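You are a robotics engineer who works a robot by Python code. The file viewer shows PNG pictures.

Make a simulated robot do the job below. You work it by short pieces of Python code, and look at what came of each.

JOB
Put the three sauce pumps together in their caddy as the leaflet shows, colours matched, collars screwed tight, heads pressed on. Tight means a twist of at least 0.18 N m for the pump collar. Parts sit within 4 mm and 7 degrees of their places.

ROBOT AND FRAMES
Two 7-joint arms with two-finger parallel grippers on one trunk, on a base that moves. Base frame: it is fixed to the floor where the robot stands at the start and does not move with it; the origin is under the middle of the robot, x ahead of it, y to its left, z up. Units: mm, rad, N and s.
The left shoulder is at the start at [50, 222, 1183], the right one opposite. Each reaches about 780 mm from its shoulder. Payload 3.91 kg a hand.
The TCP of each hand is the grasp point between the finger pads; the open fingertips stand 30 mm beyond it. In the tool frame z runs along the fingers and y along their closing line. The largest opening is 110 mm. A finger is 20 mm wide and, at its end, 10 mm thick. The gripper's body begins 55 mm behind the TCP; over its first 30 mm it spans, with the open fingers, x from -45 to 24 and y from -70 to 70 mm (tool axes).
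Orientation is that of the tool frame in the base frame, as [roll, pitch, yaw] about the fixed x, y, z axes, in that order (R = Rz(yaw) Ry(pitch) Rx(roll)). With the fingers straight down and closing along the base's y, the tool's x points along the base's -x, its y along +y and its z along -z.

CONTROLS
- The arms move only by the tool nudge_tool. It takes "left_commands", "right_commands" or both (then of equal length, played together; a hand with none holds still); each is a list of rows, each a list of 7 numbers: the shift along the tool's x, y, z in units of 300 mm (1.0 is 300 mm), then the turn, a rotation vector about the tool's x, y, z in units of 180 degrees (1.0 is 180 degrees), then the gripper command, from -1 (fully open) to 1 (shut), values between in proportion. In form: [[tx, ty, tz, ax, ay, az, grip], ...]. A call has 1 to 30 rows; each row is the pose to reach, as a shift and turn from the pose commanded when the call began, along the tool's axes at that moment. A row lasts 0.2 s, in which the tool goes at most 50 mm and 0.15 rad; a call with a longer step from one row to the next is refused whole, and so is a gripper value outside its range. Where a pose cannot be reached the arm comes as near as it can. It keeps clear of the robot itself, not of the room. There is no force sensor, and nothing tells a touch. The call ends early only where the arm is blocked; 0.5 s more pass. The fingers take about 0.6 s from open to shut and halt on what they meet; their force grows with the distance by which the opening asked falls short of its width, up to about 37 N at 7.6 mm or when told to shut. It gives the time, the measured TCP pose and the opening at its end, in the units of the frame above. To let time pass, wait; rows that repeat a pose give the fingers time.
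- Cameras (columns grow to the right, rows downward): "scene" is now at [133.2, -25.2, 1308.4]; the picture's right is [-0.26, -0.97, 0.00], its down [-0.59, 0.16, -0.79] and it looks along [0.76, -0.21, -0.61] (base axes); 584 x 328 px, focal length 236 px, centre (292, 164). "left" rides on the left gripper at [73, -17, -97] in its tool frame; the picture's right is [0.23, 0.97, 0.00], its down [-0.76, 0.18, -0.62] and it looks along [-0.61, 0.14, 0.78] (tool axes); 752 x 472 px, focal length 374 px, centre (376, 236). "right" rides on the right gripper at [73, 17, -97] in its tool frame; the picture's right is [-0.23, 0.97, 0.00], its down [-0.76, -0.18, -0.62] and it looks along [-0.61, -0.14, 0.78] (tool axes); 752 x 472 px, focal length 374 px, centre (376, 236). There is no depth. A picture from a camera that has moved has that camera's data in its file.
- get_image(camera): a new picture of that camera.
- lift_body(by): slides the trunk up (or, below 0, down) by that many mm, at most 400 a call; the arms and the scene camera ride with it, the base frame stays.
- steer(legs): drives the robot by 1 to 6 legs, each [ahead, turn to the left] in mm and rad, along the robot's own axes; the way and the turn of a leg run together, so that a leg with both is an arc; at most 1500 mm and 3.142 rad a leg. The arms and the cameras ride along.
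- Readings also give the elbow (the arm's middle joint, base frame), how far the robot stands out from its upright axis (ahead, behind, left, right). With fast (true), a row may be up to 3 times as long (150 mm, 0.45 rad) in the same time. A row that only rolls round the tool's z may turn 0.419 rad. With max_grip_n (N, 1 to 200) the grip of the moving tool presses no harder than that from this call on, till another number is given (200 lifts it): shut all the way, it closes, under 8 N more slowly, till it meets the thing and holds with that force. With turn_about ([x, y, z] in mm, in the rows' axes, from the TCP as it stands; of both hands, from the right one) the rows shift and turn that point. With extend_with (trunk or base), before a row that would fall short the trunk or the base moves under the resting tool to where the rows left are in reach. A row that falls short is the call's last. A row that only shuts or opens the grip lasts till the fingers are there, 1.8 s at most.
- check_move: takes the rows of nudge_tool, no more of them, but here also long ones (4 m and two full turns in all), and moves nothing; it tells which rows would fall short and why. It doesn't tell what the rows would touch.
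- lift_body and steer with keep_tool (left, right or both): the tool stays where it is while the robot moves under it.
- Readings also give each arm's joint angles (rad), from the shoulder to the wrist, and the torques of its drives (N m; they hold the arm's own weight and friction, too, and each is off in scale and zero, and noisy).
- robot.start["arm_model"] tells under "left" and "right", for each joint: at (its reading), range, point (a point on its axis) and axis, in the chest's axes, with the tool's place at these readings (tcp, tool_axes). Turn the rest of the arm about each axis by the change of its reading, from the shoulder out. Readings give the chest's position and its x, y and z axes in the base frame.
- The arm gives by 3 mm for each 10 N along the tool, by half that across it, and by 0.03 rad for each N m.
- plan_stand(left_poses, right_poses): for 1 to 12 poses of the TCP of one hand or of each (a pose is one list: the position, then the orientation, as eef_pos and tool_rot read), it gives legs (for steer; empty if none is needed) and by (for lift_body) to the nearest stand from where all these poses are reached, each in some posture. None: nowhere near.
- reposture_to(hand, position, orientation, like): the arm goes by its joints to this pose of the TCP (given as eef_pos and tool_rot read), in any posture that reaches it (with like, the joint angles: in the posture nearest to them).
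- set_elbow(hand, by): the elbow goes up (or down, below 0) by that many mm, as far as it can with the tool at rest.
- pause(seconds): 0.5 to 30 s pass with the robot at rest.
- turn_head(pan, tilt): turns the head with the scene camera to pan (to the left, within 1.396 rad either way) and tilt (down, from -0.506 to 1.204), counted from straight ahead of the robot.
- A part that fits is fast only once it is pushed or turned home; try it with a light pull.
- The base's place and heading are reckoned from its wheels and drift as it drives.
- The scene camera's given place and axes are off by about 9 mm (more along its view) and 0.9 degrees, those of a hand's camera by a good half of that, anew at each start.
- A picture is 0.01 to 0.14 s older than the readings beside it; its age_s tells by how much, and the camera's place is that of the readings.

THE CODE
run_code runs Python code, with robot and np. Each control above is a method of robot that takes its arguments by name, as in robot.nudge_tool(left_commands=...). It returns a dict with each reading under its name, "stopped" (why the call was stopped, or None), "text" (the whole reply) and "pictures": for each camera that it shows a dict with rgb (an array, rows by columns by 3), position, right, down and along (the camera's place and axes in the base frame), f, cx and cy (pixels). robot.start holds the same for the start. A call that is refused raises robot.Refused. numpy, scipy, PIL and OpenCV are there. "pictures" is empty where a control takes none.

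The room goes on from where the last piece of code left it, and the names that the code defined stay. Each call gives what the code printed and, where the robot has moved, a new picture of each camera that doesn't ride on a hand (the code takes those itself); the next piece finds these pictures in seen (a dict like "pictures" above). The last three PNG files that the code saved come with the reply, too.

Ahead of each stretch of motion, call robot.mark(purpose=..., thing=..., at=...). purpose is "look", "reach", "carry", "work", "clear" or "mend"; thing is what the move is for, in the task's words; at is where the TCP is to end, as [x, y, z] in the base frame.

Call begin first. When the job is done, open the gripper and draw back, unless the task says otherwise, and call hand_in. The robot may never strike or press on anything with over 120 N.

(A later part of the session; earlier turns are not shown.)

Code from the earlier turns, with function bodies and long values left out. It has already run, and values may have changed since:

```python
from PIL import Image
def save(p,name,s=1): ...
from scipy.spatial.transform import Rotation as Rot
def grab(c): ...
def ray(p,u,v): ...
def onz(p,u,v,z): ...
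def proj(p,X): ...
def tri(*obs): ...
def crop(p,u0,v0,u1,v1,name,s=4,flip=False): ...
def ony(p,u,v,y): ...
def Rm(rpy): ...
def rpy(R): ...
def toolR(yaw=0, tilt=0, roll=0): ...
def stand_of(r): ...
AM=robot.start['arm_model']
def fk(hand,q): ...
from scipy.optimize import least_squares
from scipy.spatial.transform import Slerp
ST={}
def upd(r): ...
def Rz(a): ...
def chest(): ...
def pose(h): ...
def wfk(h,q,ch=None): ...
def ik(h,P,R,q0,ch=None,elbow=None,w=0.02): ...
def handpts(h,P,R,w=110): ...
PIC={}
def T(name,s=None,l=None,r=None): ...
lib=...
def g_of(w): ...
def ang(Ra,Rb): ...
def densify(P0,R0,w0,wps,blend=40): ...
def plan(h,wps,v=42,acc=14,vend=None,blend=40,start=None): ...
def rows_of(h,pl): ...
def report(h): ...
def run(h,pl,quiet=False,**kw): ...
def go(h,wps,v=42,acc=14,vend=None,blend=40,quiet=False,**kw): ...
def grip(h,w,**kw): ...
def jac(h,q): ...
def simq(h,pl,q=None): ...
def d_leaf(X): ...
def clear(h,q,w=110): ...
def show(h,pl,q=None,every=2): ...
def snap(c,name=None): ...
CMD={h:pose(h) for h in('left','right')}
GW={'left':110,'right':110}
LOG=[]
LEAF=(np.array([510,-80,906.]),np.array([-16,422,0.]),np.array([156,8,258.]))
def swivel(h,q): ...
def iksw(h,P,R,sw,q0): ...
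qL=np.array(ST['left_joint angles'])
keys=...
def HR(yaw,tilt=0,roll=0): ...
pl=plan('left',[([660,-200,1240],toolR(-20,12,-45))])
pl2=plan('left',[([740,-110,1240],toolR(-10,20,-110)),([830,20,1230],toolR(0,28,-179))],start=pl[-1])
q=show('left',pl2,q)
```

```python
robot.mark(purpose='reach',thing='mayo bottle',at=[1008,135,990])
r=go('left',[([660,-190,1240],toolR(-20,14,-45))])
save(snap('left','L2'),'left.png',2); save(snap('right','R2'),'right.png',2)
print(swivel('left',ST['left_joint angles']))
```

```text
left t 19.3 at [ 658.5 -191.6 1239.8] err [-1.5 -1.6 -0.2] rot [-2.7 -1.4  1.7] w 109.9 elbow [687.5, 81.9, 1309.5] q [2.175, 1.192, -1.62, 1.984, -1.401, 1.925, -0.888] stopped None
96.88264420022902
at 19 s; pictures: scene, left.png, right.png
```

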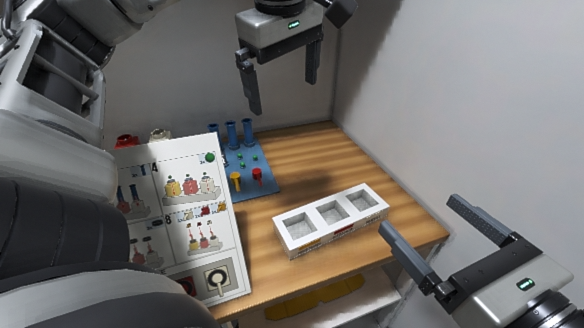

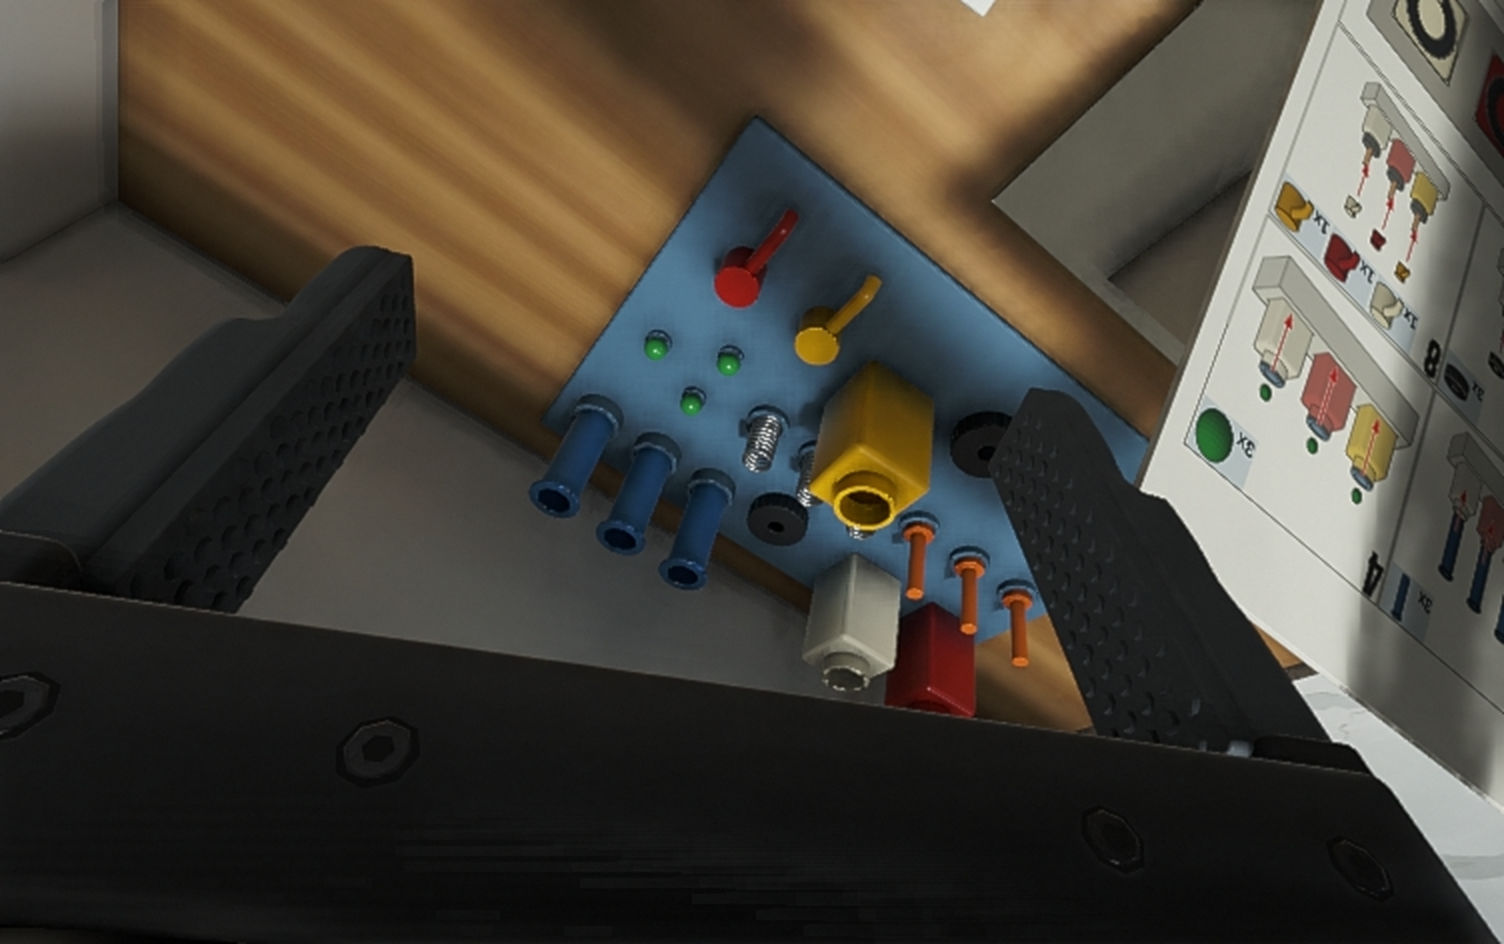

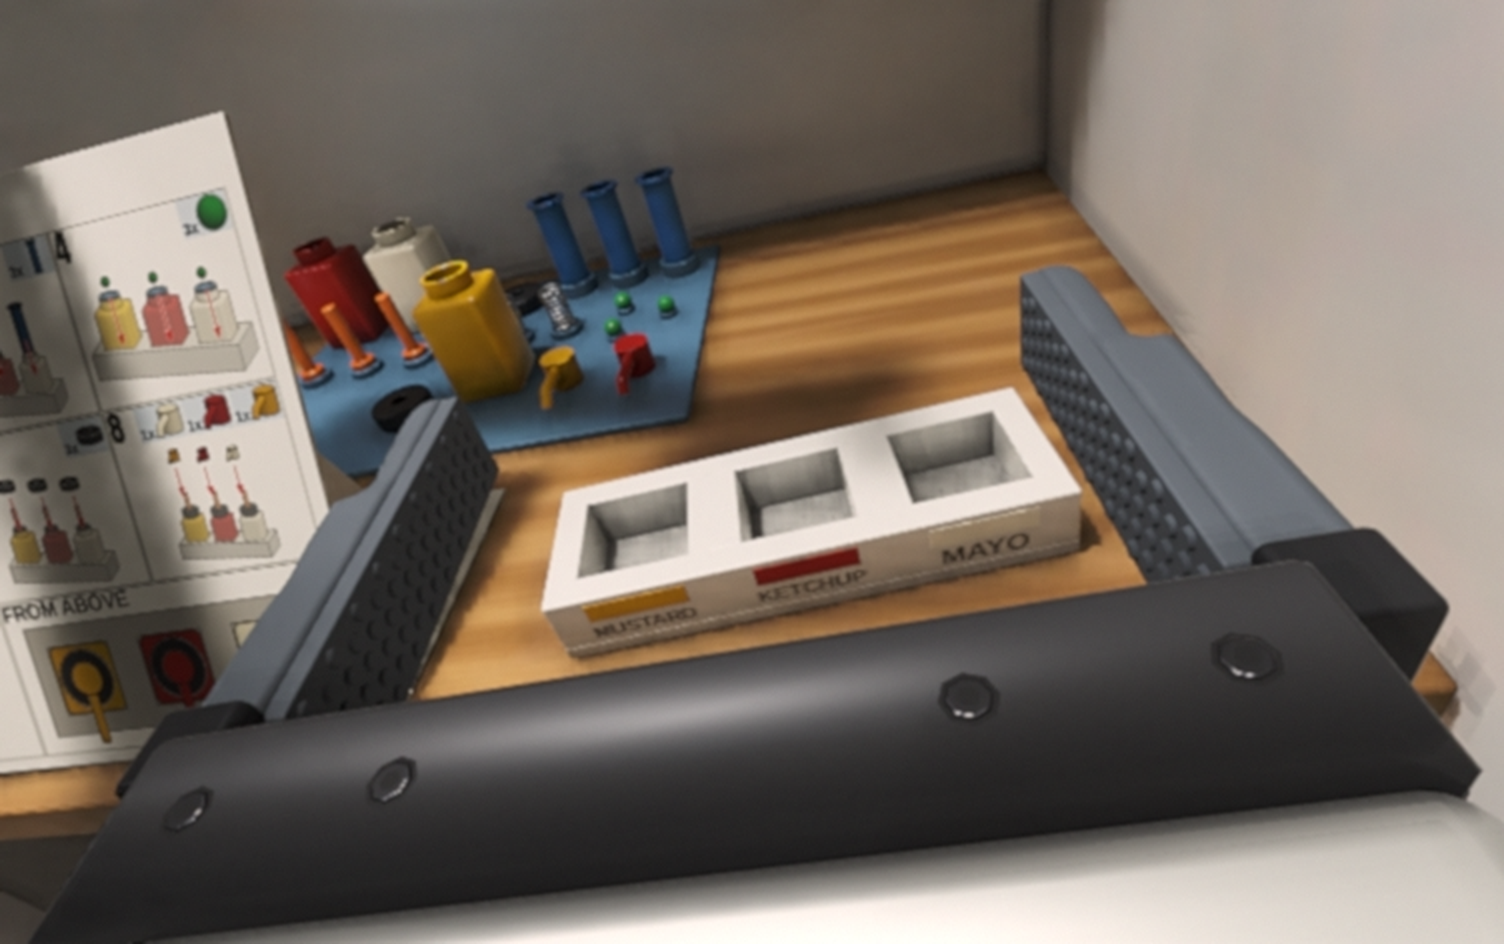

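```python
def simq(h,pl,q=None,m=0.03):
    q=np.array(ST[h+'_joint angles'] if q is None else q,float); out=[]
    rg=np.array(AM[h]['range'])+[m,-m]
    for P,R,w in pl:
        for it in range(14):
            p,Rr,pts=wfk(h,q); e=np.r_[(P-p)/300,Rot.from_matrix(R@Rr.T).as_rotvec()]
            J=jac(h,q); free=np.ones(7)
            for _ in range(3):
                Jf=J*free; dq=Jf.T@np.linalg.solve(Jf@Jf.T+1e-4*np.eye(6),e)
                bad=((q>=rg[:,1]-1e-6)&(dq>0))|((q<=rg[:,0]+1e-6)&(dq<0))
                if not bad.any(): break
                free[bad]=0
            q=np.clip(q+dq*(0.3 if it<7 else 1),rg[:,0],rg[:,1])
        out.append(q.copy())
    return out
def windows(P,R,q0=np.array([2.4,1.1,-2.3,1.4,-1.3,1.0,0.6])):
    for sw in (70,55,40,25,10):
        q,e=iksw('left',np.array(P,float),R,sw,q0)
        if abs(swivel('left',q)-sw)<3 and e<1: print('   ',sw,*clear('left',q),q.round(2))
for k,(P,R) in keys.items():
    print(k); windows(P,R@Rz(np.pi))
qup,e=iksw('left',*pose('left'),30,np.array(ST['left_joint angles'])); print(qup,swivel('left',qup),clear('left',qup))
pl2=plan('left',[([760,-110,1235],toolR(-10,20,-110)),([860,10,1190],toolR(0,28,-179))])
q=show('left',pl2,qup,3)
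pl3=plan('left',[([960,135,1080],HR(3,28)),([1008,135,990],HR(3,28))],start=pl2[-1])
q=show('left',pl3,q,3)
```

```text
now
    70 154 205 [ 640.  -25. 1409.] [ 2.36  0.69 -1.88  1.84 -0.94  1.64  1.07]
    55 182 205 [ 607.   -8. 1453.] [ 2.59  0.6  -2.18  1.84 -0.78  1.47  0.93]
    40 201 205 [ 563.    0. 1489.] [ 2.77  0.46 -2.43  1.84 -0.6   1.34  0.77]
P1
    70 106 106 [ 603.  202. 1386.] [ 0.39  2.12 -0.33  1.87 -1.28  1.38  0.98]
    55 106 106 [ 577.  181. 1434.] [ 0.27  2.31 -0.39  1.87 -1.1   1.18  0.9 ]
    40 106 106 [ 552.  146. 1474.] [ 0.15  2.5  -0.47  1.87 -0.89  1.    0.77]
white
    70 12 295 [ 651.  200. 1240.] [ 1.36  1.68 -1.75  1.   -1.58  0.82  0.5 ]
    55 37 295 [ 658.  186. 1269.] [ 0.35  1.71 -0.97  1.   -1.33  0.69  0.48]
    40 58 295 [ 666.  165. 1292.] [-0.16  1.8  -0.7   1.   -1.04  0.57  0.4 ]
    25 72 295 [ 673.  139. 1309.] [-0.45  1.89 -0.65  1.   -0.67  0.48  0.23]
    10 80 295 [ 680.  109. 1319.] [-0.66  1.99 -0.68  1.   -0.2   0.42 -0.04]
red
    70 2 295 [ 637.  219. 1233.] [ 1.59  1.76 -1.97  0.84 -1.4   0.81  0.18]
    55 23 295 [ 644.  209. 1256.] [ 0.99  1.73 -1.62  0.84 -1.13  0.7   0.13]
    40 41 295 [ 653.  193. 1275.] [ 0.37  1.75 -1.25  0.84 -0.81  0.61  0.03]
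    25 55 295 [ 662.  173. 1289.] [-0.11  1.79 -1.02  0.84 -0.44  0.55 -0.13]
    10 64 295 [ 672.  149. 1297.] [-0.45  1.85 -0.92  0.84 -0.02  0.53 -0.33]
cyl1
    70 6 302 [ 699.   26. 1228.] [ 1.53  1.06 -1.92  0.77 -1.69  0.89  0.81]
    55 24 302 [ 699.   14. 1249.] [ 1.7   1.01 -2.3   0.77 -1.45  0.79  0.81]
yel
    70 36 149 [ 649.  199. 1276.] [ 0.65  1.75 -1.    1.61 -1.43  1.22  0.97]
    55 59 149 [ 653.  174. 1322.] [ 0.08  1.88 -0.64  1.61 -1.23  1.03  0.92]
    40 72 149 [ 655.  139. 1359.] [-0.2   2.03 -0.56  1.61 -0.99  0.86  0.82]
    25 79 149 [ 655.   96. 1386.] [-0.39  2.19 -0.58  1.61 -0.69  0.72  0.64]
    10 81 149 [ 652.   47. 1402.] [-0.56  2.34 -0.64  1.61 -0.3   0.63  0.37]
piston3
    70 9 221 [ 627.  231. 1242.] [ 1.46  1.81 -1.83  0.96 -1.32  1.28  0.32]
    55 32 221 [ 636.  219. 1269.] [ 0.94  1.8  -1.57  0.96 -1.08  1.17  0.27]
    40 50 221 [ 645.  201. 1291.] [ 0.43  1.81 -1.3   0.96 -0.81  1.07  0.19]
    25 64 221 [ 656.  177. 1307.] [ 0.    1.85 -1.12  0.96 -0.52  1.    0.08]
    10 74 221 [ 667.  150. 1316.] [-0.34  1.91 -1.03  0.96 -0.21  0.95 -0.06]
collar front
    70 -20 163 [ 587.  270. 1245.] [ 1.47  2.   -1.91  1.57 -1.53  1.14  0.77]
    55 9 163 [ 604.  250. 1288.] [ 1.02  1.96 -1.69  1.57 -1.33  0.95  0.74]
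    40 27 163 [ 622.  220. 1324.] [ 0.53  1.96 -1.42  1.57 -1.09  0.78  0.65]
    25 41 163 [ 639.  180. 1350.] [ 0.09  2.01 -1.2   1.57 -0.77  0.62  0.48]
    10 49 163 [ 654.  134. 1365.] [-0.27  2.09 -1.07  1.57 -0.34  0.52  0.18]
mayo
    70 27 220 [ 691.  -26. 1276.] [ 1.8   0.88 -2.11  1.81 -1.85  0.77  0.7 ]
    55 62 220 [ 674.  -48. 1326.] [ 2.02  0.74 -2.44  1.81 -1.75  0.57  0.78]
must
    70 22 83 [ 694.   48. 1298.] [ 2.05  1.09 -2.32  2.14 -1.56  1.19  0.59]
must tilt
must hi
    70 121 75 [ 662.   78. 1381.] [ 2.62  1.01 -2.4   2.07 -1.08  1.47  1.15]
[ 2.901  0.995 -2.536  1.991 -1.178  1.547 -0.991] 70.4263540253229 (148, 72, array([ 640.,  111., 1404.]))
0 [ 662. -188. 1240.] 0.0 146 69 [ 642.  115. 1400.] [ 2.91  1.01 -2.54  1.99 -1.19  1.56 -0.97]
3 [ 685. -170. 1239.] 0.0 130 57 [ 651.  132. 1374.] [ 2.93  1.12 -2.54  1.99 -1.28  1.63 -0.72]
6 [ 713. -147. 1237.] 0.0 103 50 [ 661.  147. 1339.] [ 2.94  1.26 -2.49  1.98 -1.41  1.74 -0.43]
9 [ 741. -125. 1236.] 0.0 79 53 [ 665.  158. 1310.] [ 2.94  1.36 -2.46  1.96 -1.52  1.83 -0.16]
12 [ 769.  -99. 1231.] 0.0 51 68 [ 667.  167. 1277.] [ 2.94  1.48 -2.41  1.93 -1.66  1.91  0.09]
15 [ 796.  -67. 1219.] 1.4 10 80 [ 664.  177. 1233.] [ 2.94  1.64 -2.34  1.93 -1.83  1.98  0.3 ]
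18 [ 823.  -35. 1207.] 9.7 -21 94 [ 659.  182. 1203.] [ 2.94  1.74 -2.31  1.88 -2.    1.98  0.5 ]
21 [ 848.   -4. 1195.] 10.2 -46 126 [ 652.  185. 1177.] [ 2.94  1.83 -2.26  1.83 -2.15  1.98  0.69]
24 [ 860.   10. 1190.] 0.0 -44 138 [ 645.  195. 1175.] [ 2.8   1.85 -2.12  1.83 -2.16  1.97  0.8 ]
0 [ 865.   16. 1185.] 0.0 -46 140 [ 643.  196. 1171.] [ 2.79  1.87 -2.12  1.82 -2.18  1.96  0.78]
3 [ 912.   75. 1133.] 0.0 -55 172 [ 624.  207. 1139.] [ 2.74  2.   -2.06  1.65 -2.31  1.79  0.56]
6 [ 969.  133. 1062.] 0.0 -52 235 [ 620.  207. 1131.] [ 2.74  2.02 -2.13  1.32 -2.35  1.51  0.37]
9 [1004.  135.  997.] 0.0 -56 289 [ 634.  190. 1135.] [ 2.88  1.98 -2.42  1.04 -2.29  1.25  0.33]
10 [1008.  135.  990.] 0.0 -57 295 [ 637.  187. 1136.] [ 2.9   1.97 -2.47  1.   -2.28  1.22  0.33]
at 19 s; pictures: none, as the robot has not moved
```

```python
def wrap(a): return (a+np.pi)%(2*np.pi)-np.pi
def allsol(h,P,R,sw,q0):
    def f(q):
        p,Rr,pts=wfk(h,q)
        return list(p-P)+list(Rot.from_matrix(Rr@R.T).as_rotvec()*300)+[wrap(np.radians(swivel(h,q)-sw))*100]
    s=least_squares(f,q0,method='lm')
    if np.linalg.norm(s.fun)>1: return None,{}
    q=wrap(s.x); rg=np.array(AM[h]['range']); out={}
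    for fl in (0,1):
        qq=q.copy()
        if fl: qq[0]+=np.pi;qq[1]=np.pi-qq[1];qq[2]+=np.pi
        qq=wrap(qq)
        if np.all(qq[:4]>=rg[:4,0]+0.02) and np.all(qq[:4]<=rg[:4,1]-0.02) and abs(qq[5])<1.98: out['A' if qq[1]<np.pi/2 else 'B']=qq
    return s.x,out
keys={'white':([1008,135,990],HR(3,30)),'red':([1005,220,990],HR(3,30)),'cyl1':([1017,-150,990],HR(-10,35)),'ball1':([918,-155,940],HR(-10,22)),'spring':([915,-50,950],HR(0,10)),'head':([830,-147,935],HR(3,0)),'yel':([830,-5,990],HR(3,0)),'piston3':([905,211,975],HR(10,10)),'collar front':([815,140,935],HR(10,0)),'whead':([810,210,935],HR(10,0)),'over':([800,-60,1120],HR(-10,15)),'mayo':([631,-371,1020],HR(-81,0)),'must':([600,-203,1020],HR(-81,0)),'must tilt':([600,-203,1040],HR(-10,30))}
sav=(ST['chest position'],ST['chest axes'])
for bx,by,hd in [(185,-32,-60),(195,-32,-45),(195,-32,-80),(205,40,-60)]:
    ST['chest position']=[bx,by,1240];ST['chest axes']=Rz(np.radians(hd)).T.tolist()
    print('stand',bx,by,hd)
    for k,(P,R) in keys.items():
        q=np.array([2.0,1.1,-2.0,1.4,-1.3,1.0,0.6]); s=''
        for sw in range(80,-21,-10):
            q2,o=allsol('left',np.array(P,float),R,sw,q)
            if q2 is None: s+='    -    ';continue
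            q=q2; s+=' %2s %4d  '%(''.join(sorted(o)),clear('left',q)[0])
        print('%-13s'%k,s)
ST['chest position'],ST['chest axes']=sav
```

```text
stand 185 -32 -60
white           B   -9    B   10    B   28    B   45    B   58   AB   68   AB   75   AB   81   AB   84   AB   84   AB   81  
red             B  -15    B    1    B   16    B   30    B   43    B   52    B   60   AB   65   AB   69   AB   70   AB   67  
cyl1            A   -9    A    7    A   22    A   36        48        58        64        64        62        59        56  
ball1           A  -16    A    6    A   27        41    B   48    B   51    B   53    B   53    B   52        52        52  
spring          A   -5    A   16    B   37    B   54    B   64    B   71    B   75    B   76    B   75    B   71   AB   65  
head            A  -10    A   14    A   34    B   43    B   49    B   51    B   51    B   52        53        53        54  
yel             B   12    B   36    B   53    B   64    B   73    B   77   AB   80   AB   81   AB   81   AB   79    A   75  
piston3         B  -13    B    6    B   25    B   40    B   52    B   63    B   72    B   78   AB   82   AB   84   AB   83  
collar front    B  -40    B  -20    B    0    B   15    B   27    B   37    B   45   AB   49   AB   53   AB   54   AB   54  
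whead           B  -43    B  -26    B  -11    B    3    B   15    B   27    B   36    B   42   AB   47   AB   50   AB   52  
over            B   61    B   61    B   61    B   61    B   61    B   61        61    A   61    A   61    A   61    A   61  
mayo            A   33    A   60    A   87    A  112       133       154       170       184       196       201       201  
must            A   16   AB   36    B   52    B   67    B   73        73        73        73        73        73        73  
must tilt       A   28   AB   56   AB   79    B   84        84        84        84        84        84        84        84  
stand 195 -32 -45
white           A   -7    A   10    A   27    B   42    B   55    B   63    B   70    B   74    B   75        74    A   71  
red             A  -14    A    2    A   17    B   31    B   44    B   52    B   59    B   64    B   67    B   68    A   66  
cyl1            A  -19    A   -9    A   -1    A    7    A   14        17        19        20        19        17        13  
ball1           A  -19    A   -1    A   13    A   23        29        33        33        31        28        25        22  
spring          A   -9    A   10    A   28    A   42        51        57        61        61        59        55        49  
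head            A  -13    A    6    A   20    A   29        34        36        36        35        34        32        31  
yel             A   13    A   36    B   52    B   63    B   71    B   74    B   76        76        75        72        67  
piston3         A  -10    B    9    B   27    B   43    B   54    B   64    B   72    B   78   AB   81   AB   81   AB   79  
collar front    A  -33    B  -15    B    3    B   19    B   29    B   38    B   45    B   48    B   50   AB   50    A   49  
whead           B  -44    B  -24    B   -6    B    8    B   19   AB   30   AB   38   AB   43   AB   46   AB   48   AB   48  
over           AB   61    B   61    B   61    B   61    B   61    B   61        61        61        61        61        61  
mayo            A   33    A   56    A   79    A   99    A  119       138       153       167       179       189       198  
must            A   17    A   35   AB   50    A   65        73        73        73        73        73        73        73  
must tilt       A   30    A   58    A   80    A   84    A   84        84        84        84        84        84        84  
stand 195 -32 -80
white           B  -12    B    7    B   26    B   43    B   55    B   66    B   75    B   82    B   84    B   81    B   76  
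red                -18        -4         9        21        32        41        49        55        57        56        52  
cyl1            B   -3    B   19    B   39    B   54    B   67    B   78   AB   87   AB   92   AB   95   AB   96   AB   97  
ball1           B  -12    B   14    B   39    B   53    B   61    B   66   AB   69   AB   73   AB   76   AB   79   AB   82  
spring          B   -6    B   19    B   42    B   58    B   71    B   80    B   86    B   89   AB   90   AB   88   AB   84  
head            B   -7    B   21    B   41    B   52    B   58    B   62   AB   67   AB   71   AB   75   AB   78   AB   81  
yel             B    6    B   29    B   48    B   61    B   71    B   77    B   82    B   84    B   85   AB   85   AB   84  
piston3            -15         2        19        34        46        56        65        73        78        81        82  
collar front       -43    B  -25    B   -7    B    7    B   20    B   32    B   42    B   48    B   53    B   57    B   59  
whead              -42       -31       -18        -5         8        20        30        38        45        49        52  
over            B   61    B   61    B   61        61        61        61        61        61        61    A   61    A   61  
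mayo            A   37   AB   65    B   94    B  117    B  139    B  157       171       182       187       187       187  
must            B   17    B   37    B   55    B   70    B   73    B   73        73        73        73    A   73    A   73  
must tilt           24        53        78        84        84        84        84        84        84        84        84  
stand 205 40 -60
white           B    2    B   24    B   45    B   62    B   75    B   86    B   93   AB   96   AB   97   AB   96   AB   92  
red             B   -4    B   17    B   38    B   57    B   70    B   82   AB   91   AB   94   AB   94   AB   92   AB   87  
cyl1            A   -7    A    7    A   19    A   30        40        48        55        60        59        54        48  
ball1           A  -12    A    6    A   23    A   39        52        54        53        51        46        41        36  
spring          A   -3    A   17    A   35    B   51    B   66    B   78    B   84    B   83    B   80        74        66  
head            A   -7    A   13    A   31    A   48        54        54    B   52        49        46        43        40  
yel             B   19    B   48    B   69    B   78    B   83    B   86    B   87    B   86        84    A   81    A   76  
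piston3         B   -2    B   21    B   41    B   59    B   73    B   84    B   92   AB   97   AB  100   AB  101   AB  100  
collar front    B  -27    B   -1    B   18    B   34    B   45    B   53   AB   58   AB   61   AB   62   AB   62   AB   60  
whead           B  -37    B  -16    B    5    B   20    B   33    B   44    B   50    B   55   AB   59   AB   60   AB   61  
over            B   61    B   61    B   61    B   61    B   61    B   61        61        61        61    A   61    A   61  
mayo            A   26    A   50    A   72    A   93    A  112       130       145       158       170       179       182  
must            A   14    A   33   AB   48   AB   63        73        73        73        73        73        73        73  
must tilt       A   25    A   52   AB   75    A   84        84        84        84        84        84        84        84
at 19 s; pictures: none, as the robot has not moved
```

```python
pockets={'must':[600,-203],'ket':[616,-287],'mayo':[631,-371]}
def cyc(q,P,R,pk,Rp,zp):
    P=np.array(P,float); Q=np.array(list(pockets[pk])+[zp],float)
    up=lambda X,z:np.array([X[0],X[1],z])
    p0,R0,_=wfk('left',q)
    via=np.array([810,-150,1130.])
    wps=[(up(p0,1130),R0),(via,R),(up(P,1090)-[25,0,0],R),(P,R),(up(P,1090)-[25,0,0],R),(via,R),(up(Q,1130),Rp),(Q,Rp)]
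    pl=plan('left',wps,start=(p0,R0,60)); qs=simq('left',pl,q)
    cl=[clear('left',x,60)[0] for x in qs]; er=[np.linalg.norm(wfk('left',x)[0]-p[0]) for x,p in zip(qs,pl)]
    return qs[-1],min(cl),round(max(er),1)
tasks=[([1008,135,990],HR(3,30),'mayo',HR(-81,30),1000),([1005,220,990],HR(3,30),'ket',HR(-81,30),1000),([830,-5,990],HR(3,0),'must',HR(-81,0),1000),([1017,-150,990],HR(-10,35),'must',HR(-20,35),1040),([918,-155,940],HR(-10,22),'mayo',HR(-50,22),1060),([915,-50,950],HR(0,10),'mayo',HR(-50,10),1060),([905,211,975],HR(10,10),'mayo',HR(-50,10),1060),([815,140,935],HR(10,0),'mayo',HR(-50,0),1040),([830,-147,935],HR(3,0),'ket',HR(9,0),1090),([810,210,935],HR(3,0),'mayo',HR(9,0),1090)]
for bx,by,hd in [(185,-32,-60),(190,-32,-70),(200,10,-70),(200,10,-80)]:
    ST['chest position']=[bx,by,1240];ST['chest axes']=Rz(np.radians(hd)).T.tolist()
    q,e=iksw('left',np.array([600,-203,1020.]),HR(-81,0),45,np.array([-0.8,2.3,0.4,2.1,-1.4,0.9,0.55]))
    print('stand',bx,by,hd)
    for t in tasks:
        q,c,e=cyc(q,*t); print('  ',t[0],t[2],c,e,q.round(2))
ST['chest position'],ST['chest axes']=sav
```

```text
stand 185 -32 -60
   [1008, 135, 990] mayo 53 0.0 [-0.98  2.54  0.45  1.84 -1.79  0.36  0.96]
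   [1005, 220, 990] ket 32 0.0 [-0.85  2.26  0.37  2.16 -2.14  0.49  1.13]
   [830, -5, 990] must 40 0.0 [-0.74  2.37  0.3   2.15 -1.32  0.8   0.53]
   [1017, -150, 990] must 38 3.1 [-0.72  2.54  0.38  2.48 -2.1   1.13  2.49]
   [918, -155, 940] mayo 46 3.1 [-0.95  2.54  0.7   1.79 -1.55  0.88  1.26]
   [915, -50, 950] mayo 23 0.0 [-1.05  2.54  0.82  1.61 -1.29  1.06  0.99]
   [905, 211, 975] mayo -56 0.0 [-1.12  2.49  0.94  1.61 -1.37  1.14  1.02]
   [815, 140, 935] mayo -57 11.3 [-1.12  2.54  0.85  1.51 -1.14  1.15  0.85]
   [830, -147, 935] ket 46 0.0 [-0.84  2.38  0.72  1.83 -1.12  1.19  1.96]
   [810, 210, 935] mayo -53 2.4 [-1.12  2.54  0.99  1.43 -1.16  1.33  1.87]
stand 190 -32 -70
   [1008, 135, 990] mayo 53 0.0 [-0.8   2.34  0.22  2.01 -2.04  0.37  1.19]
   [1005, 220, 990] ket 27 0.0 [-0.51  2.03 -0.01  2.3  -2.25  0.56  1.16]
   [830, -5, 990] must 36 0.0 [-0.45  2.28 -0.08  2.3  -1.39  0.71  0.6 ]
   [1017, -150, 990] must 38 33.4 [-0.61  2.48  0.17  2.48 -2.05  1.08  2.51]
   [918, -155, 940] mayo 31 3.4 [-0.68  2.47  0.33  1.97 -1.54  0.74  1.37]
   [915, -50, 950] mayo 67 0.0 [-0.76  2.44  0.43  1.81 -1.2   0.89  1.04]
   [905, 211, 975] mayo 50 0.0 [-0.76  2.43  0.44  1.81 -1.21  0.9   1.04]
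   [815, 140, 935] mayo 28 0.0 [-0.9   2.44  0.51  1.65 -1.03  1.02  0.87]
   [830, -147, 935] ket 36 0.0 [-0.48  2.31  0.28  2.   -1.06  1.06  1.96]
   [810, 210, 935] mayo -45 0.0 [ 1.5   0.97 -1.34  1.64 -1.6   1.74  2.04]
stand 200 10 -70
   [1008, 135, 990] mayo 53 0.0 [-0.89  2.47  0.31  1.89 -1.9   0.35  1.15]
   [1005, 220, 990] ket 34 0.0 [-0.72  2.2   0.2   2.2  -2.23  0.52  1.3 ]
   [830, -5, 990] must 42 0.0 [-0.61  2.36  0.11  2.2  -1.3   0.72  0.62]
   [1017, -150, 990] must 38 7.4 [-0.66  2.54  0.29  2.48 -2.03  1.12  2.58]
   [918, -155, 940] mayo 48 3.1 [-0.81  2.54  0.46  1.83 -1.47  0.78  1.33]
   [915, -50, 950] mayo 55 0.0 [-0.89  2.51  0.56  1.65 -1.17  0.94  1.02]
   [905, 211, 975] mayo 60 0.0 [-0.89  2.51  0.57  1.65 -1.18  0.95  1.03]
   [815, 140, 935] mayo 35 0.0 [-1.02  2.52  0.63  1.48 -1.02  1.08  0.86]
   [830, -147, 935] ket 32 0.0 [-0.66  2.35  0.47  1.87 -1.05  1.11  1.99]
   [810, 210, 935] mayo -21 0.0 [ 1.32  0.77 -1.04  1.48 -1.8   1.89  2.  ]
stand 200 10 -80
   [1008, 135, 990] mayo 53 0.0 [-0.67  2.19  0.09  2.03 -2.06  0.44  1.2 ]
   [1005, 220, 990] ket 20 0.0 [-0.16  1.92 -0.35  2.32 -2.25  0.64  1.15]
   [830, -5, 990] must 29 0.0 [-0.23  2.14 -0.28  2.32 -1.47  0.81  0.68]
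   [1017, -150, 990] must 38 35.2 [-0.54  2.38  0.07  2.48 -2.02  1.14  2.53]
   [918, -155, 940] mayo 57 3.5 [-0.59  2.31  0.24  1.99 -1.6   0.83  1.41]
   [915, -50, 950] mayo 81 0.0 [-0.67  2.28  0.34  1.82 -1.27  0.96  1.1 ]
   [905, 211, 975] mayo -36 0.0 [ 1.44  1.2  -1.38  1.82 -1.76  1.57  1.14]
   [815, 140, 935] mayo -55 82.8 [ 1.39  1.14 -1.36  1.67 -1.64  1.62  1.05]
   [830, -147, 935] ket 1 0.0 [ 1.47  1.39 -1.32  2.02 -1.52  1.72  2.19]
   [810, 210, 935] mayo -53 41.1 [ 1.71  1.14 -1.62  1.66 -1.51  1.64  2.08]
at 19 s; pictures: none, as the robot has not moved
```

```python
from PIL import ImageDraw
def overlay_arm(p,q,name,s=3,r=50):
    im=Image.fromarray(p['rgb']).resize((584*s,328*s),Image.BICUBIC); d=ImageDraw.Draw(im)
    _,R,pts=wfk('left',q)
    ax=(pts[2]-pts[1])/np.linalg.norm(pts[2]-pts[1]); fx=(pts[5]-pts[4])/np.linalg.norm(pts[5]-pts[4])
    Cs=[(pts[1]+ax*t,'red') for t in (150,200,250)]+[(pts[3],'yellow')]+[(pts[4]+fx*t,'lime') for t in (0,80,160)]
    for X,c in Cs:
        o=p['position']; n=(X-o); D=np.linalg.norm(n); n/=D; a=np.cross(n,[0,0,1]);a/=np.linalg.norm(a);b=np.cross(n,a)
        rr=r*np.sqrt(1-(r/D)**2); cen=o+n*(D-r*r/D)
        P=[cen+rr*(a*np.cos(t)+b*np.sin(t)) for t in np.linspace(0,6.283,60)]
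        P=[x for x in P if (x-o)@p['along']>10]
        if len(P)>2: d.line([tuple(proj(p,x)*s) for x in P],fill=c,width=2)
    im.save(name)
overlay_arm(PIC['scene_1'],[1.941,0.698,-1.347,1.841,-1.152,1.92,-1.892],'a.png')
S2=snap('scene','S2'); overlay_arm(S2,ST['left_joint angles'],'b.png')
print(tri((S2,216.5,133),(PIC['R2'],111,55.5)))
```

```text
(array([ 660.2,  -69.8, 1165.7]), [array([-0.8,  2.6]), array([ 0.8, -5.3])])
at 19 s; pictures: a.png, b.png
```

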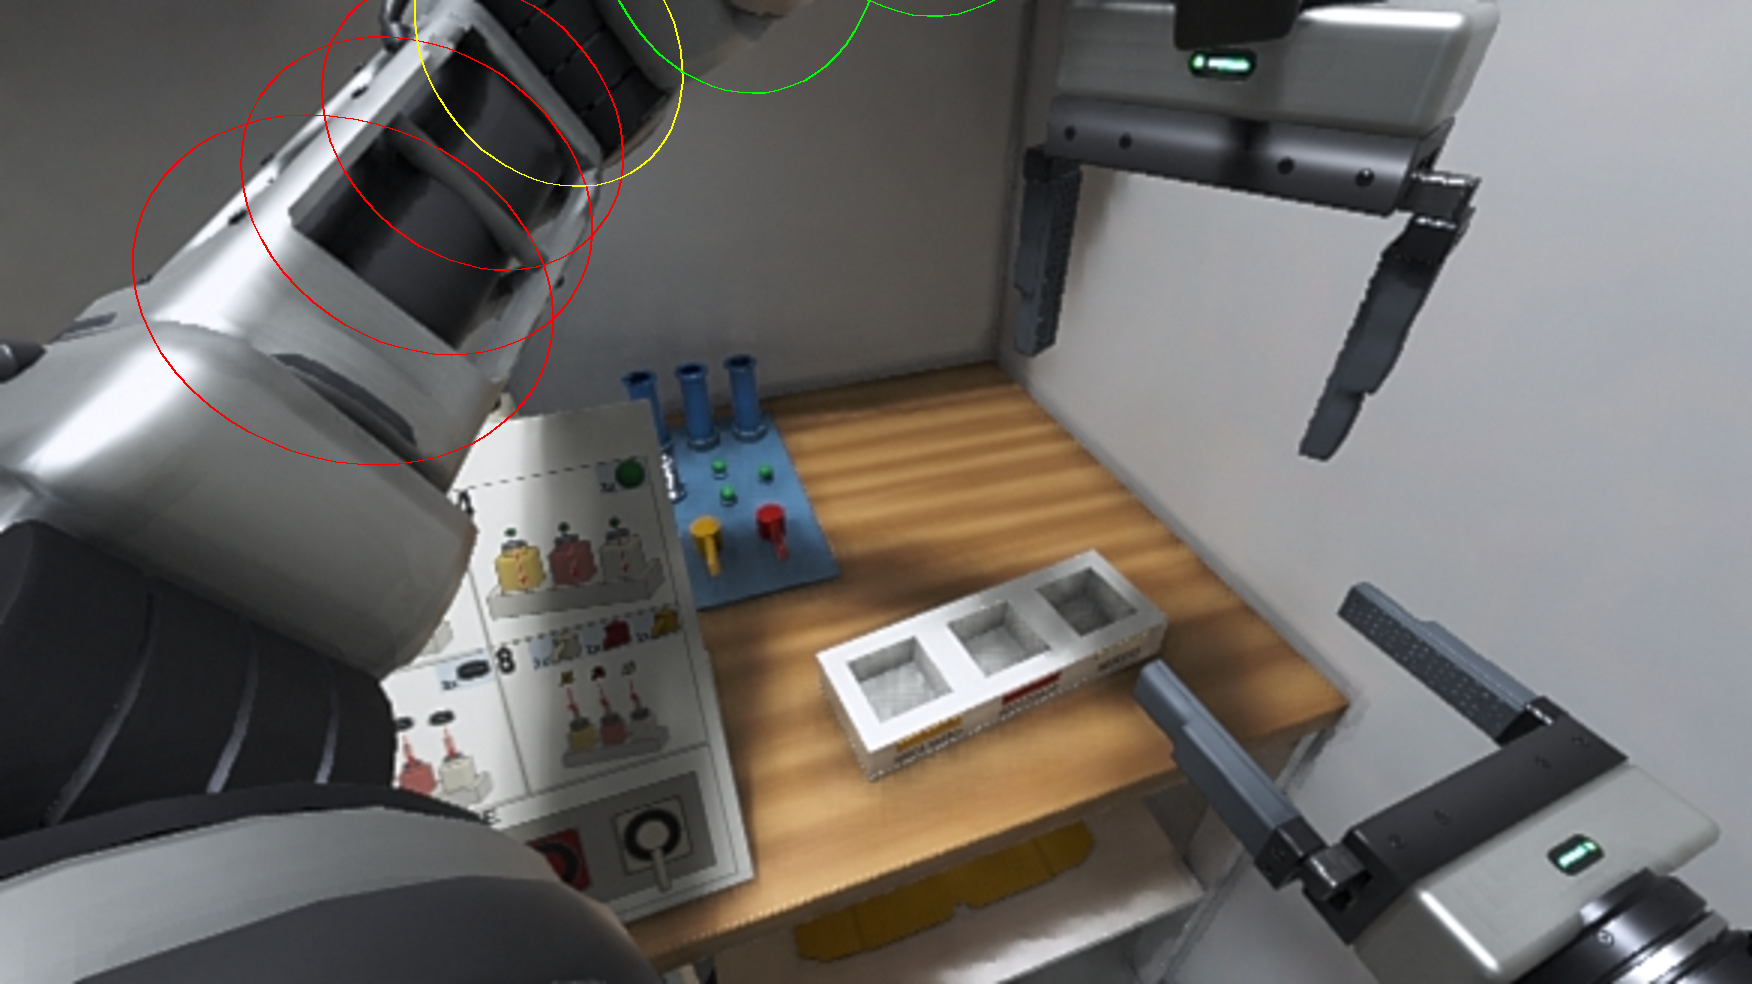

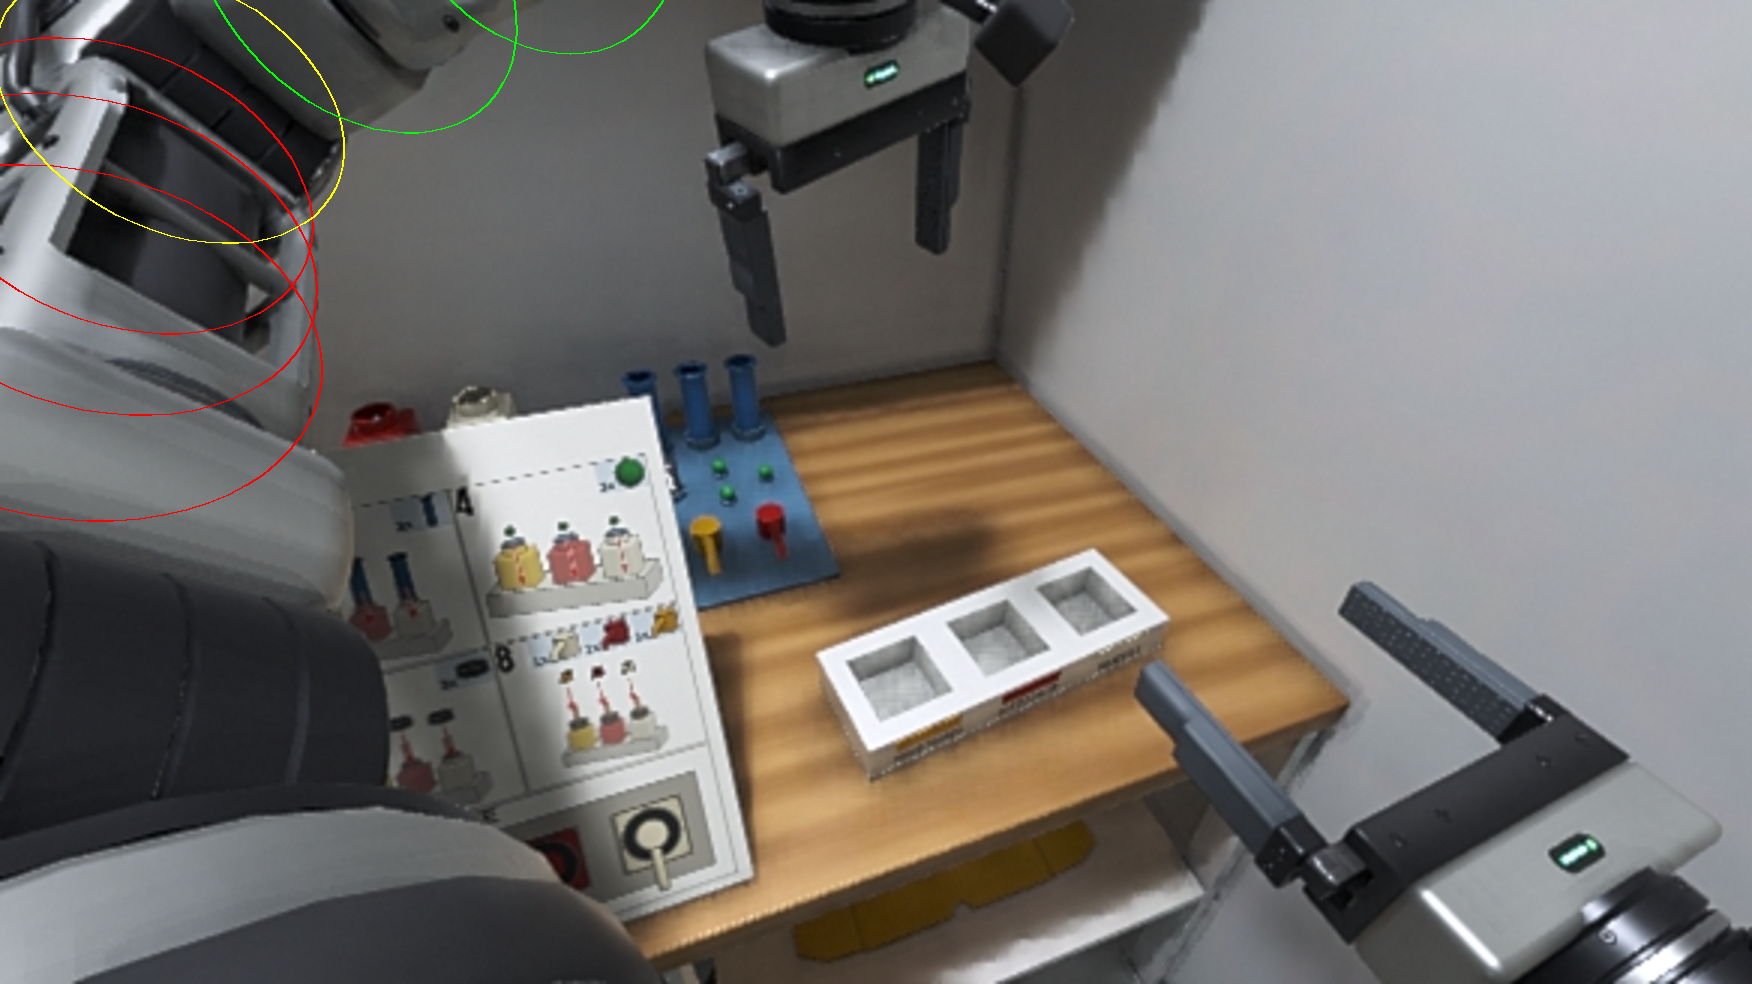

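```python
LEAF=(np.array([510,-80,906.]),np.array([-16,422,0.]),np.array([152,10,262.]))
def clear(h,q,w=110):
    p,R,pts=wfk(h,q); t=np.linspace(0,1,15)[:,None]
    ax=(pts[2]-pts[1])/np.linalg.norm(pts[2]-pts[1]); fx=(pts[5]-pts[4])/np.linalg.norm(pts[5]-pts[4])
    arm=np.vstack([pts[1]+ax*290*t,pts[3][None],pts[5]-fx*280*t,pts[5]+(p-100*R[:,2]-pts[5])*t])
    hp=handpts(h,p,R,w)
    return round(d_leaf(arm).min()-50),round(d_leaf(hp).min()),pts[3].round()
for z in (1130,1160):
  pl2=plan('left',[([830,-170,z],toolR(-5,28,-140))])
  q=show('left',pl2,None,4)
  pl3=plan('left',[([860,60,z],toolR(3,30,-179))],start=pl2[-1])
  q=show('left',pl3,q,1)
```

```text
0 [ 662. -190. 1238.] 0.0 75 69 [ 687.   84. 1311.] [ 2.17  1.2  -1.62  1.99 -1.41  1.92 -0.87]
4 [ 700. -185. 1214.] 0.0 61 71 [ 687.  105. 1294.] [ 2.13  1.29 -1.67  2.   -1.55  1.84 -0.57]
8 [ 742. -180. 1187.] 0.0 50 62 [ 685.  120. 1278.] [ 2.08  1.36 -1.71  1.97 -1.71  1.74 -0.19]
12 [ 785. -175. 1159.] 0.0 44 82 [ 685.  125. 1269.] [ 2.01  1.39 -1.76  1.91 -1.85  1.65  0.2 ]
16 [ 823. -171. 1134.] 0.0 42 119 [ 686.  121. 1265.] [ 1.95  1.38 -1.8   1.81 -1.94  1.58  0.57]
18 [ 830. -170. 1130.] 0.0 42 128 [ 687.  119. 1264.] [ 1.94  1.37 -1.8   1.79 -1.95  1.57  0.64]
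0 [ 831. -162. 1130.] 0.0 40 124 [ 685.  126. 1262.] [ 1.94  1.4  -1.8   1.8  -1.96  1.57  0.65]
1 [ 833. -143. 1130.] 0.0 35 114 [ 680.  142. 1257.] [ 1.95  1.46 -1.79  1.84 -1.97  1.58  0.69]
2 [ 837. -113. 1130.] 0.0 25 101 [ 670.  166. 1247.] [ 1.96  1.55 -1.78  1.88 -1.99  1.6   0.74]
3 [ 842.  -80. 1130.] 0.0 15 91 [ 657.  190. 1236.] [ 1.98  1.65 -1.77  1.91 -2.01  1.61  0.78]
4 [ 846.  -47. 1130.] 0.0 7 89 [ 642.  212. 1224.] [ 1.99  1.75 -1.75  1.94 -2.03  1.62  0.82]
5 [ 850.  -13. 1130.] 0.0 -2 95 [ 626.  231. 1213.] [ 2.01  1.84 -1.73  1.95 -2.05  1.63  0.84]
6 [ 854.   17. 1130.] 0.0 -9 105 [ 612.  245. 1203.] [ 2.02  1.91 -1.7   1.94 -2.06  1.63  0.86]
7 [ 857.   39. 1130.] 0.0 -9 114 [ 601.  254. 1197.] [ 2.03  1.97 -1.68  1.94 -2.07  1.63  0.87]
8 [ 859.   53. 1130.] 0.0 -9 119 [ 594.  259. 1192.] [ 2.03  2.   -1.67  1.93 -2.08  1.63  0.88]
9 [ 860.   60. 1130.] 0.0 -9 122 [ 591.  261. 1191.] [ 2.04  2.01 -1.67  1.92 -2.08  1.63  0.88]
0 [ 662. -190. 1239.] 0.0 75 69 [ 687.   84. 1312.] [ 2.17  1.2  -1.62  1.99 -1.41  1.92 -0.87]
4 [ 700. -185. 1221.] 0.0 63 71 [ 687.  103. 1296.] [ 2.15  1.28 -1.66  1.98 -1.54  1.85 -0.57]
8 [ 742. -180. 1201.] 0.0 54 73 [ 686.  117. 1283.] [ 2.1   1.34 -1.7   1.95 -1.69  1.78 -0.21]
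12 [ 785. -175. 1181.] 0.0 48 86 [ 685.  121. 1275.] [ 2.05  1.37 -1.74  1.88 -1.82  1.71  0.18]
16 [ 823. -171. 1163.] 0.0 47 124 [ 687.  117. 1271.] [ 2.    1.36 -1.76  1.79 -1.91  1.65  0.54]
18 [ 830. -170. 1160.] 0.0 47 131 [ 687.  116. 1271.] [ 1.99  1.35 -1.77  1.76 -1.92  1.64  0.6 ]
0 [ 831. -162. 1160.] 0.0 44 127 [ 686.  122. 1269.] [ 1.99  1.38 -1.77  1.78 -1.93  1.65  0.62]
1 [ 833. -143. 1160.] 0.0 38 118 [ 681.  138. 1262.] [ 2.    1.44 -1.76  1.81 -1.94  1.66  0.65]
2 [ 837. -113. 1160.] 0.0 29 106 [ 672.  161. 1252.] [ 2.02  1.53 -1.75  1.85 -1.96  1.68  0.7 ]
3 [ 842.  -80. 1160.] 0.0 17 97 [ 660.  184. 1240.] [ 2.04  1.62 -1.73  1.89 -1.98  1.69  0.75]
4 [ 846.  -47. 1160.] 0.0 8 95 [ 647.  205. 1227.] [ 2.05  1.72 -1.71  1.91 -2.01  1.71  0.78]
5 [ 850.  -13. 1160.] 0.0 1 101 [ 633.  223. 1215.] [ 2.07  1.81 -1.68  1.92 -2.03  1.72  0.81]
6 [ 854.   17. 1160.] 0.0 -9 112 [ 620.  236. 1205.] [ 2.08  1.88 -1.66  1.92 -2.05  1.73  0.82]
7 [ 857.   39. 1160.] 0.0 -12 120 [ 610.  245. 1197.] [ 2.09  1.93 -1.64  1.91 -2.06  1.74  0.84]
8 [ 859.   53. 1160.] 0.0 -13 126 [ 604.  250. 1193.] [ 2.1   1.96 -1.62  1.9  -2.07  1.74  0.84]
9 [ 860.   60. 1160.] 0.0 -12 129 [ 602.  252. 1191.] [ 2.1   1.97 -1.62  1.9  -2.07  1.74  0.84]
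at 19 s; pictures: none, as the robot has not moved
```

```python
r=go('left',[([825,-165,1125],toolR(-5,26,-140))])
save(snap('left','L3'),'left.png',2); snap('scene','S3'); snap('right','R3')
print(swivel('left',ST['left_joint angles']),clear('left',ST['left_joint angles']),ST['chest position'])
```

```text
left t 23.5 at [ 824.4 -164.5 1124.9] err [-0.6  0.5 -0.1] rot [3.8 2.4 2.6] w 109.9 elbow [685.4, 121.9, 1259.8] q [1.862, 1.389, -1.73, 1.794, -1.932, 1.583, 0.632] stopped None
92.38887684078769 (39, 122, array([ 687.,  123., 1261.])) [185.0, -32.6, 1242.9]
at 23 s; pictures: scene, left.png
```

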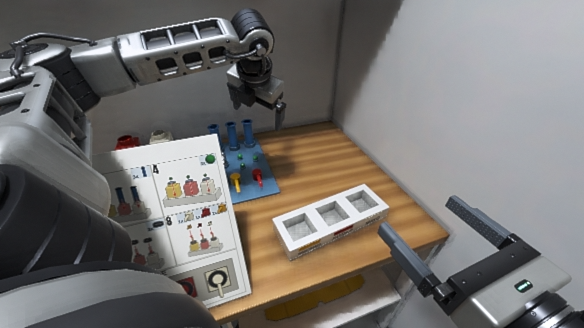

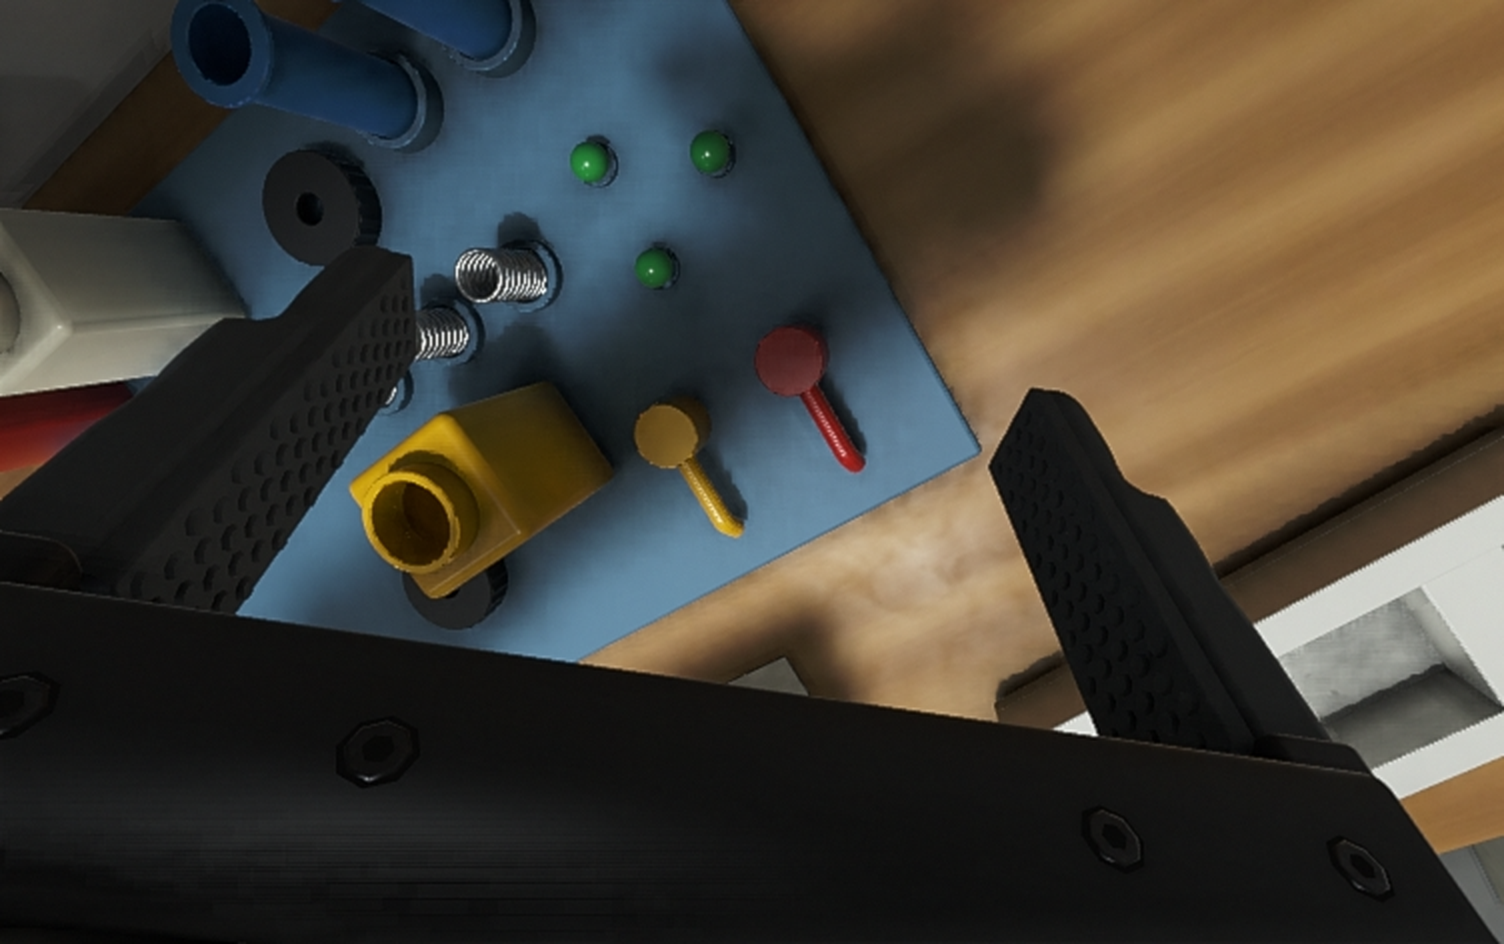

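```python
r=upd(robot.set_elbow(hand='left',by=-16)); report('left')
pl3=plan('left',[([850,-40,1125],toolR(0,28,-165))],v=30)
q=show('left',pl3,None,1)
```

```text
left t 24.5 at [ 824.2 -164.6 1124.6] err [-0.8  0.4 -0.4] rot [3.8 2.4 0.6] w 109.9 elbow [685.8, 120.6, 1252.9] q [1.751, 1.389, -1.593, 1.794, -1.946, 1.611, 0.62] stopped None
0 [ 826. -158. 1125.] 0.0 30 119 [ 686.  128. 1252.] [ 1.75  1.41 -1.59  1.81 -1.95  1.61  0.64]
1 [ 830. -141. 1125.] 0.0 28 112 [ 681.  142. 1249.] [ 1.76  1.46 -1.59  1.84 -1.96  1.61  0.68]
2 [ 834. -120. 1125.] 0.0 25 104 [ 674.  159. 1246.] [ 1.76  1.53 -1.58  1.86 -1.96  1.61  0.73]
3 [ 838.  -99. 1125.] 0.0 21 98 [ 667.  176. 1243.] [ 1.76  1.59 -1.58  1.88 -1.97  1.6   0.78]
4 [ 842.  -78. 1125.] 0.0 19 95 [ 658.  191. 1239.] [ 1.77  1.65 -1.58  1.9  -1.98  1.6   0.82]
5 [ 846.  -59. 1125.] 0.0 18 95 [ 649.  204. 1236.] [ 1.77  1.7  -1.57  1.91 -1.98  1.59  0.86]
6 [ 849.  -46. 1125.] 0.0 17 96 [ 644.  212. 1234.] [ 1.78  1.73 -1.57  1.91 -1.99  1.59  0.88]
7 [ 850.  -40. 1125.] 0.0 16 97 [ 641.  216. 1233.] [ 1.78  1.75 -1.57  1.91 -1.99  1.59  0.89]
at 25 s; pictures: scene
```

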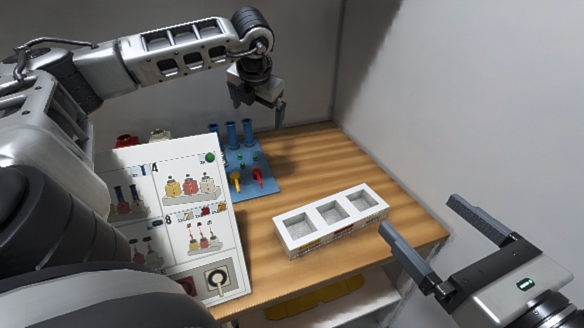

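```python
r=run('left',pl3)
save(snap('left','L4'),'left.png',2); snap('scene','S4'); snap('right','R4')
print(swivel('left',ST['left_joint angles']),clear('left',ST['left_joint angles']),ST['chest position'])
```

```text
left t 26.5 at [ 848.8  -40.6 1124.8] err [-1.2 -0.6 -0.2] rot [-1.9  3.4  2.2] w 109.9 elbow [639.1, 216.9, 1235.1] q [1.737, 1.747, -1.536, 1.908, -1.983, 1.58, 0.895] stopped None
98.17592146355561 (18, 98, array([ 641.,  215., 1235.])) [185.7, -33.1, 1240.0]
at 26 s; pictures: scene, left.png
```

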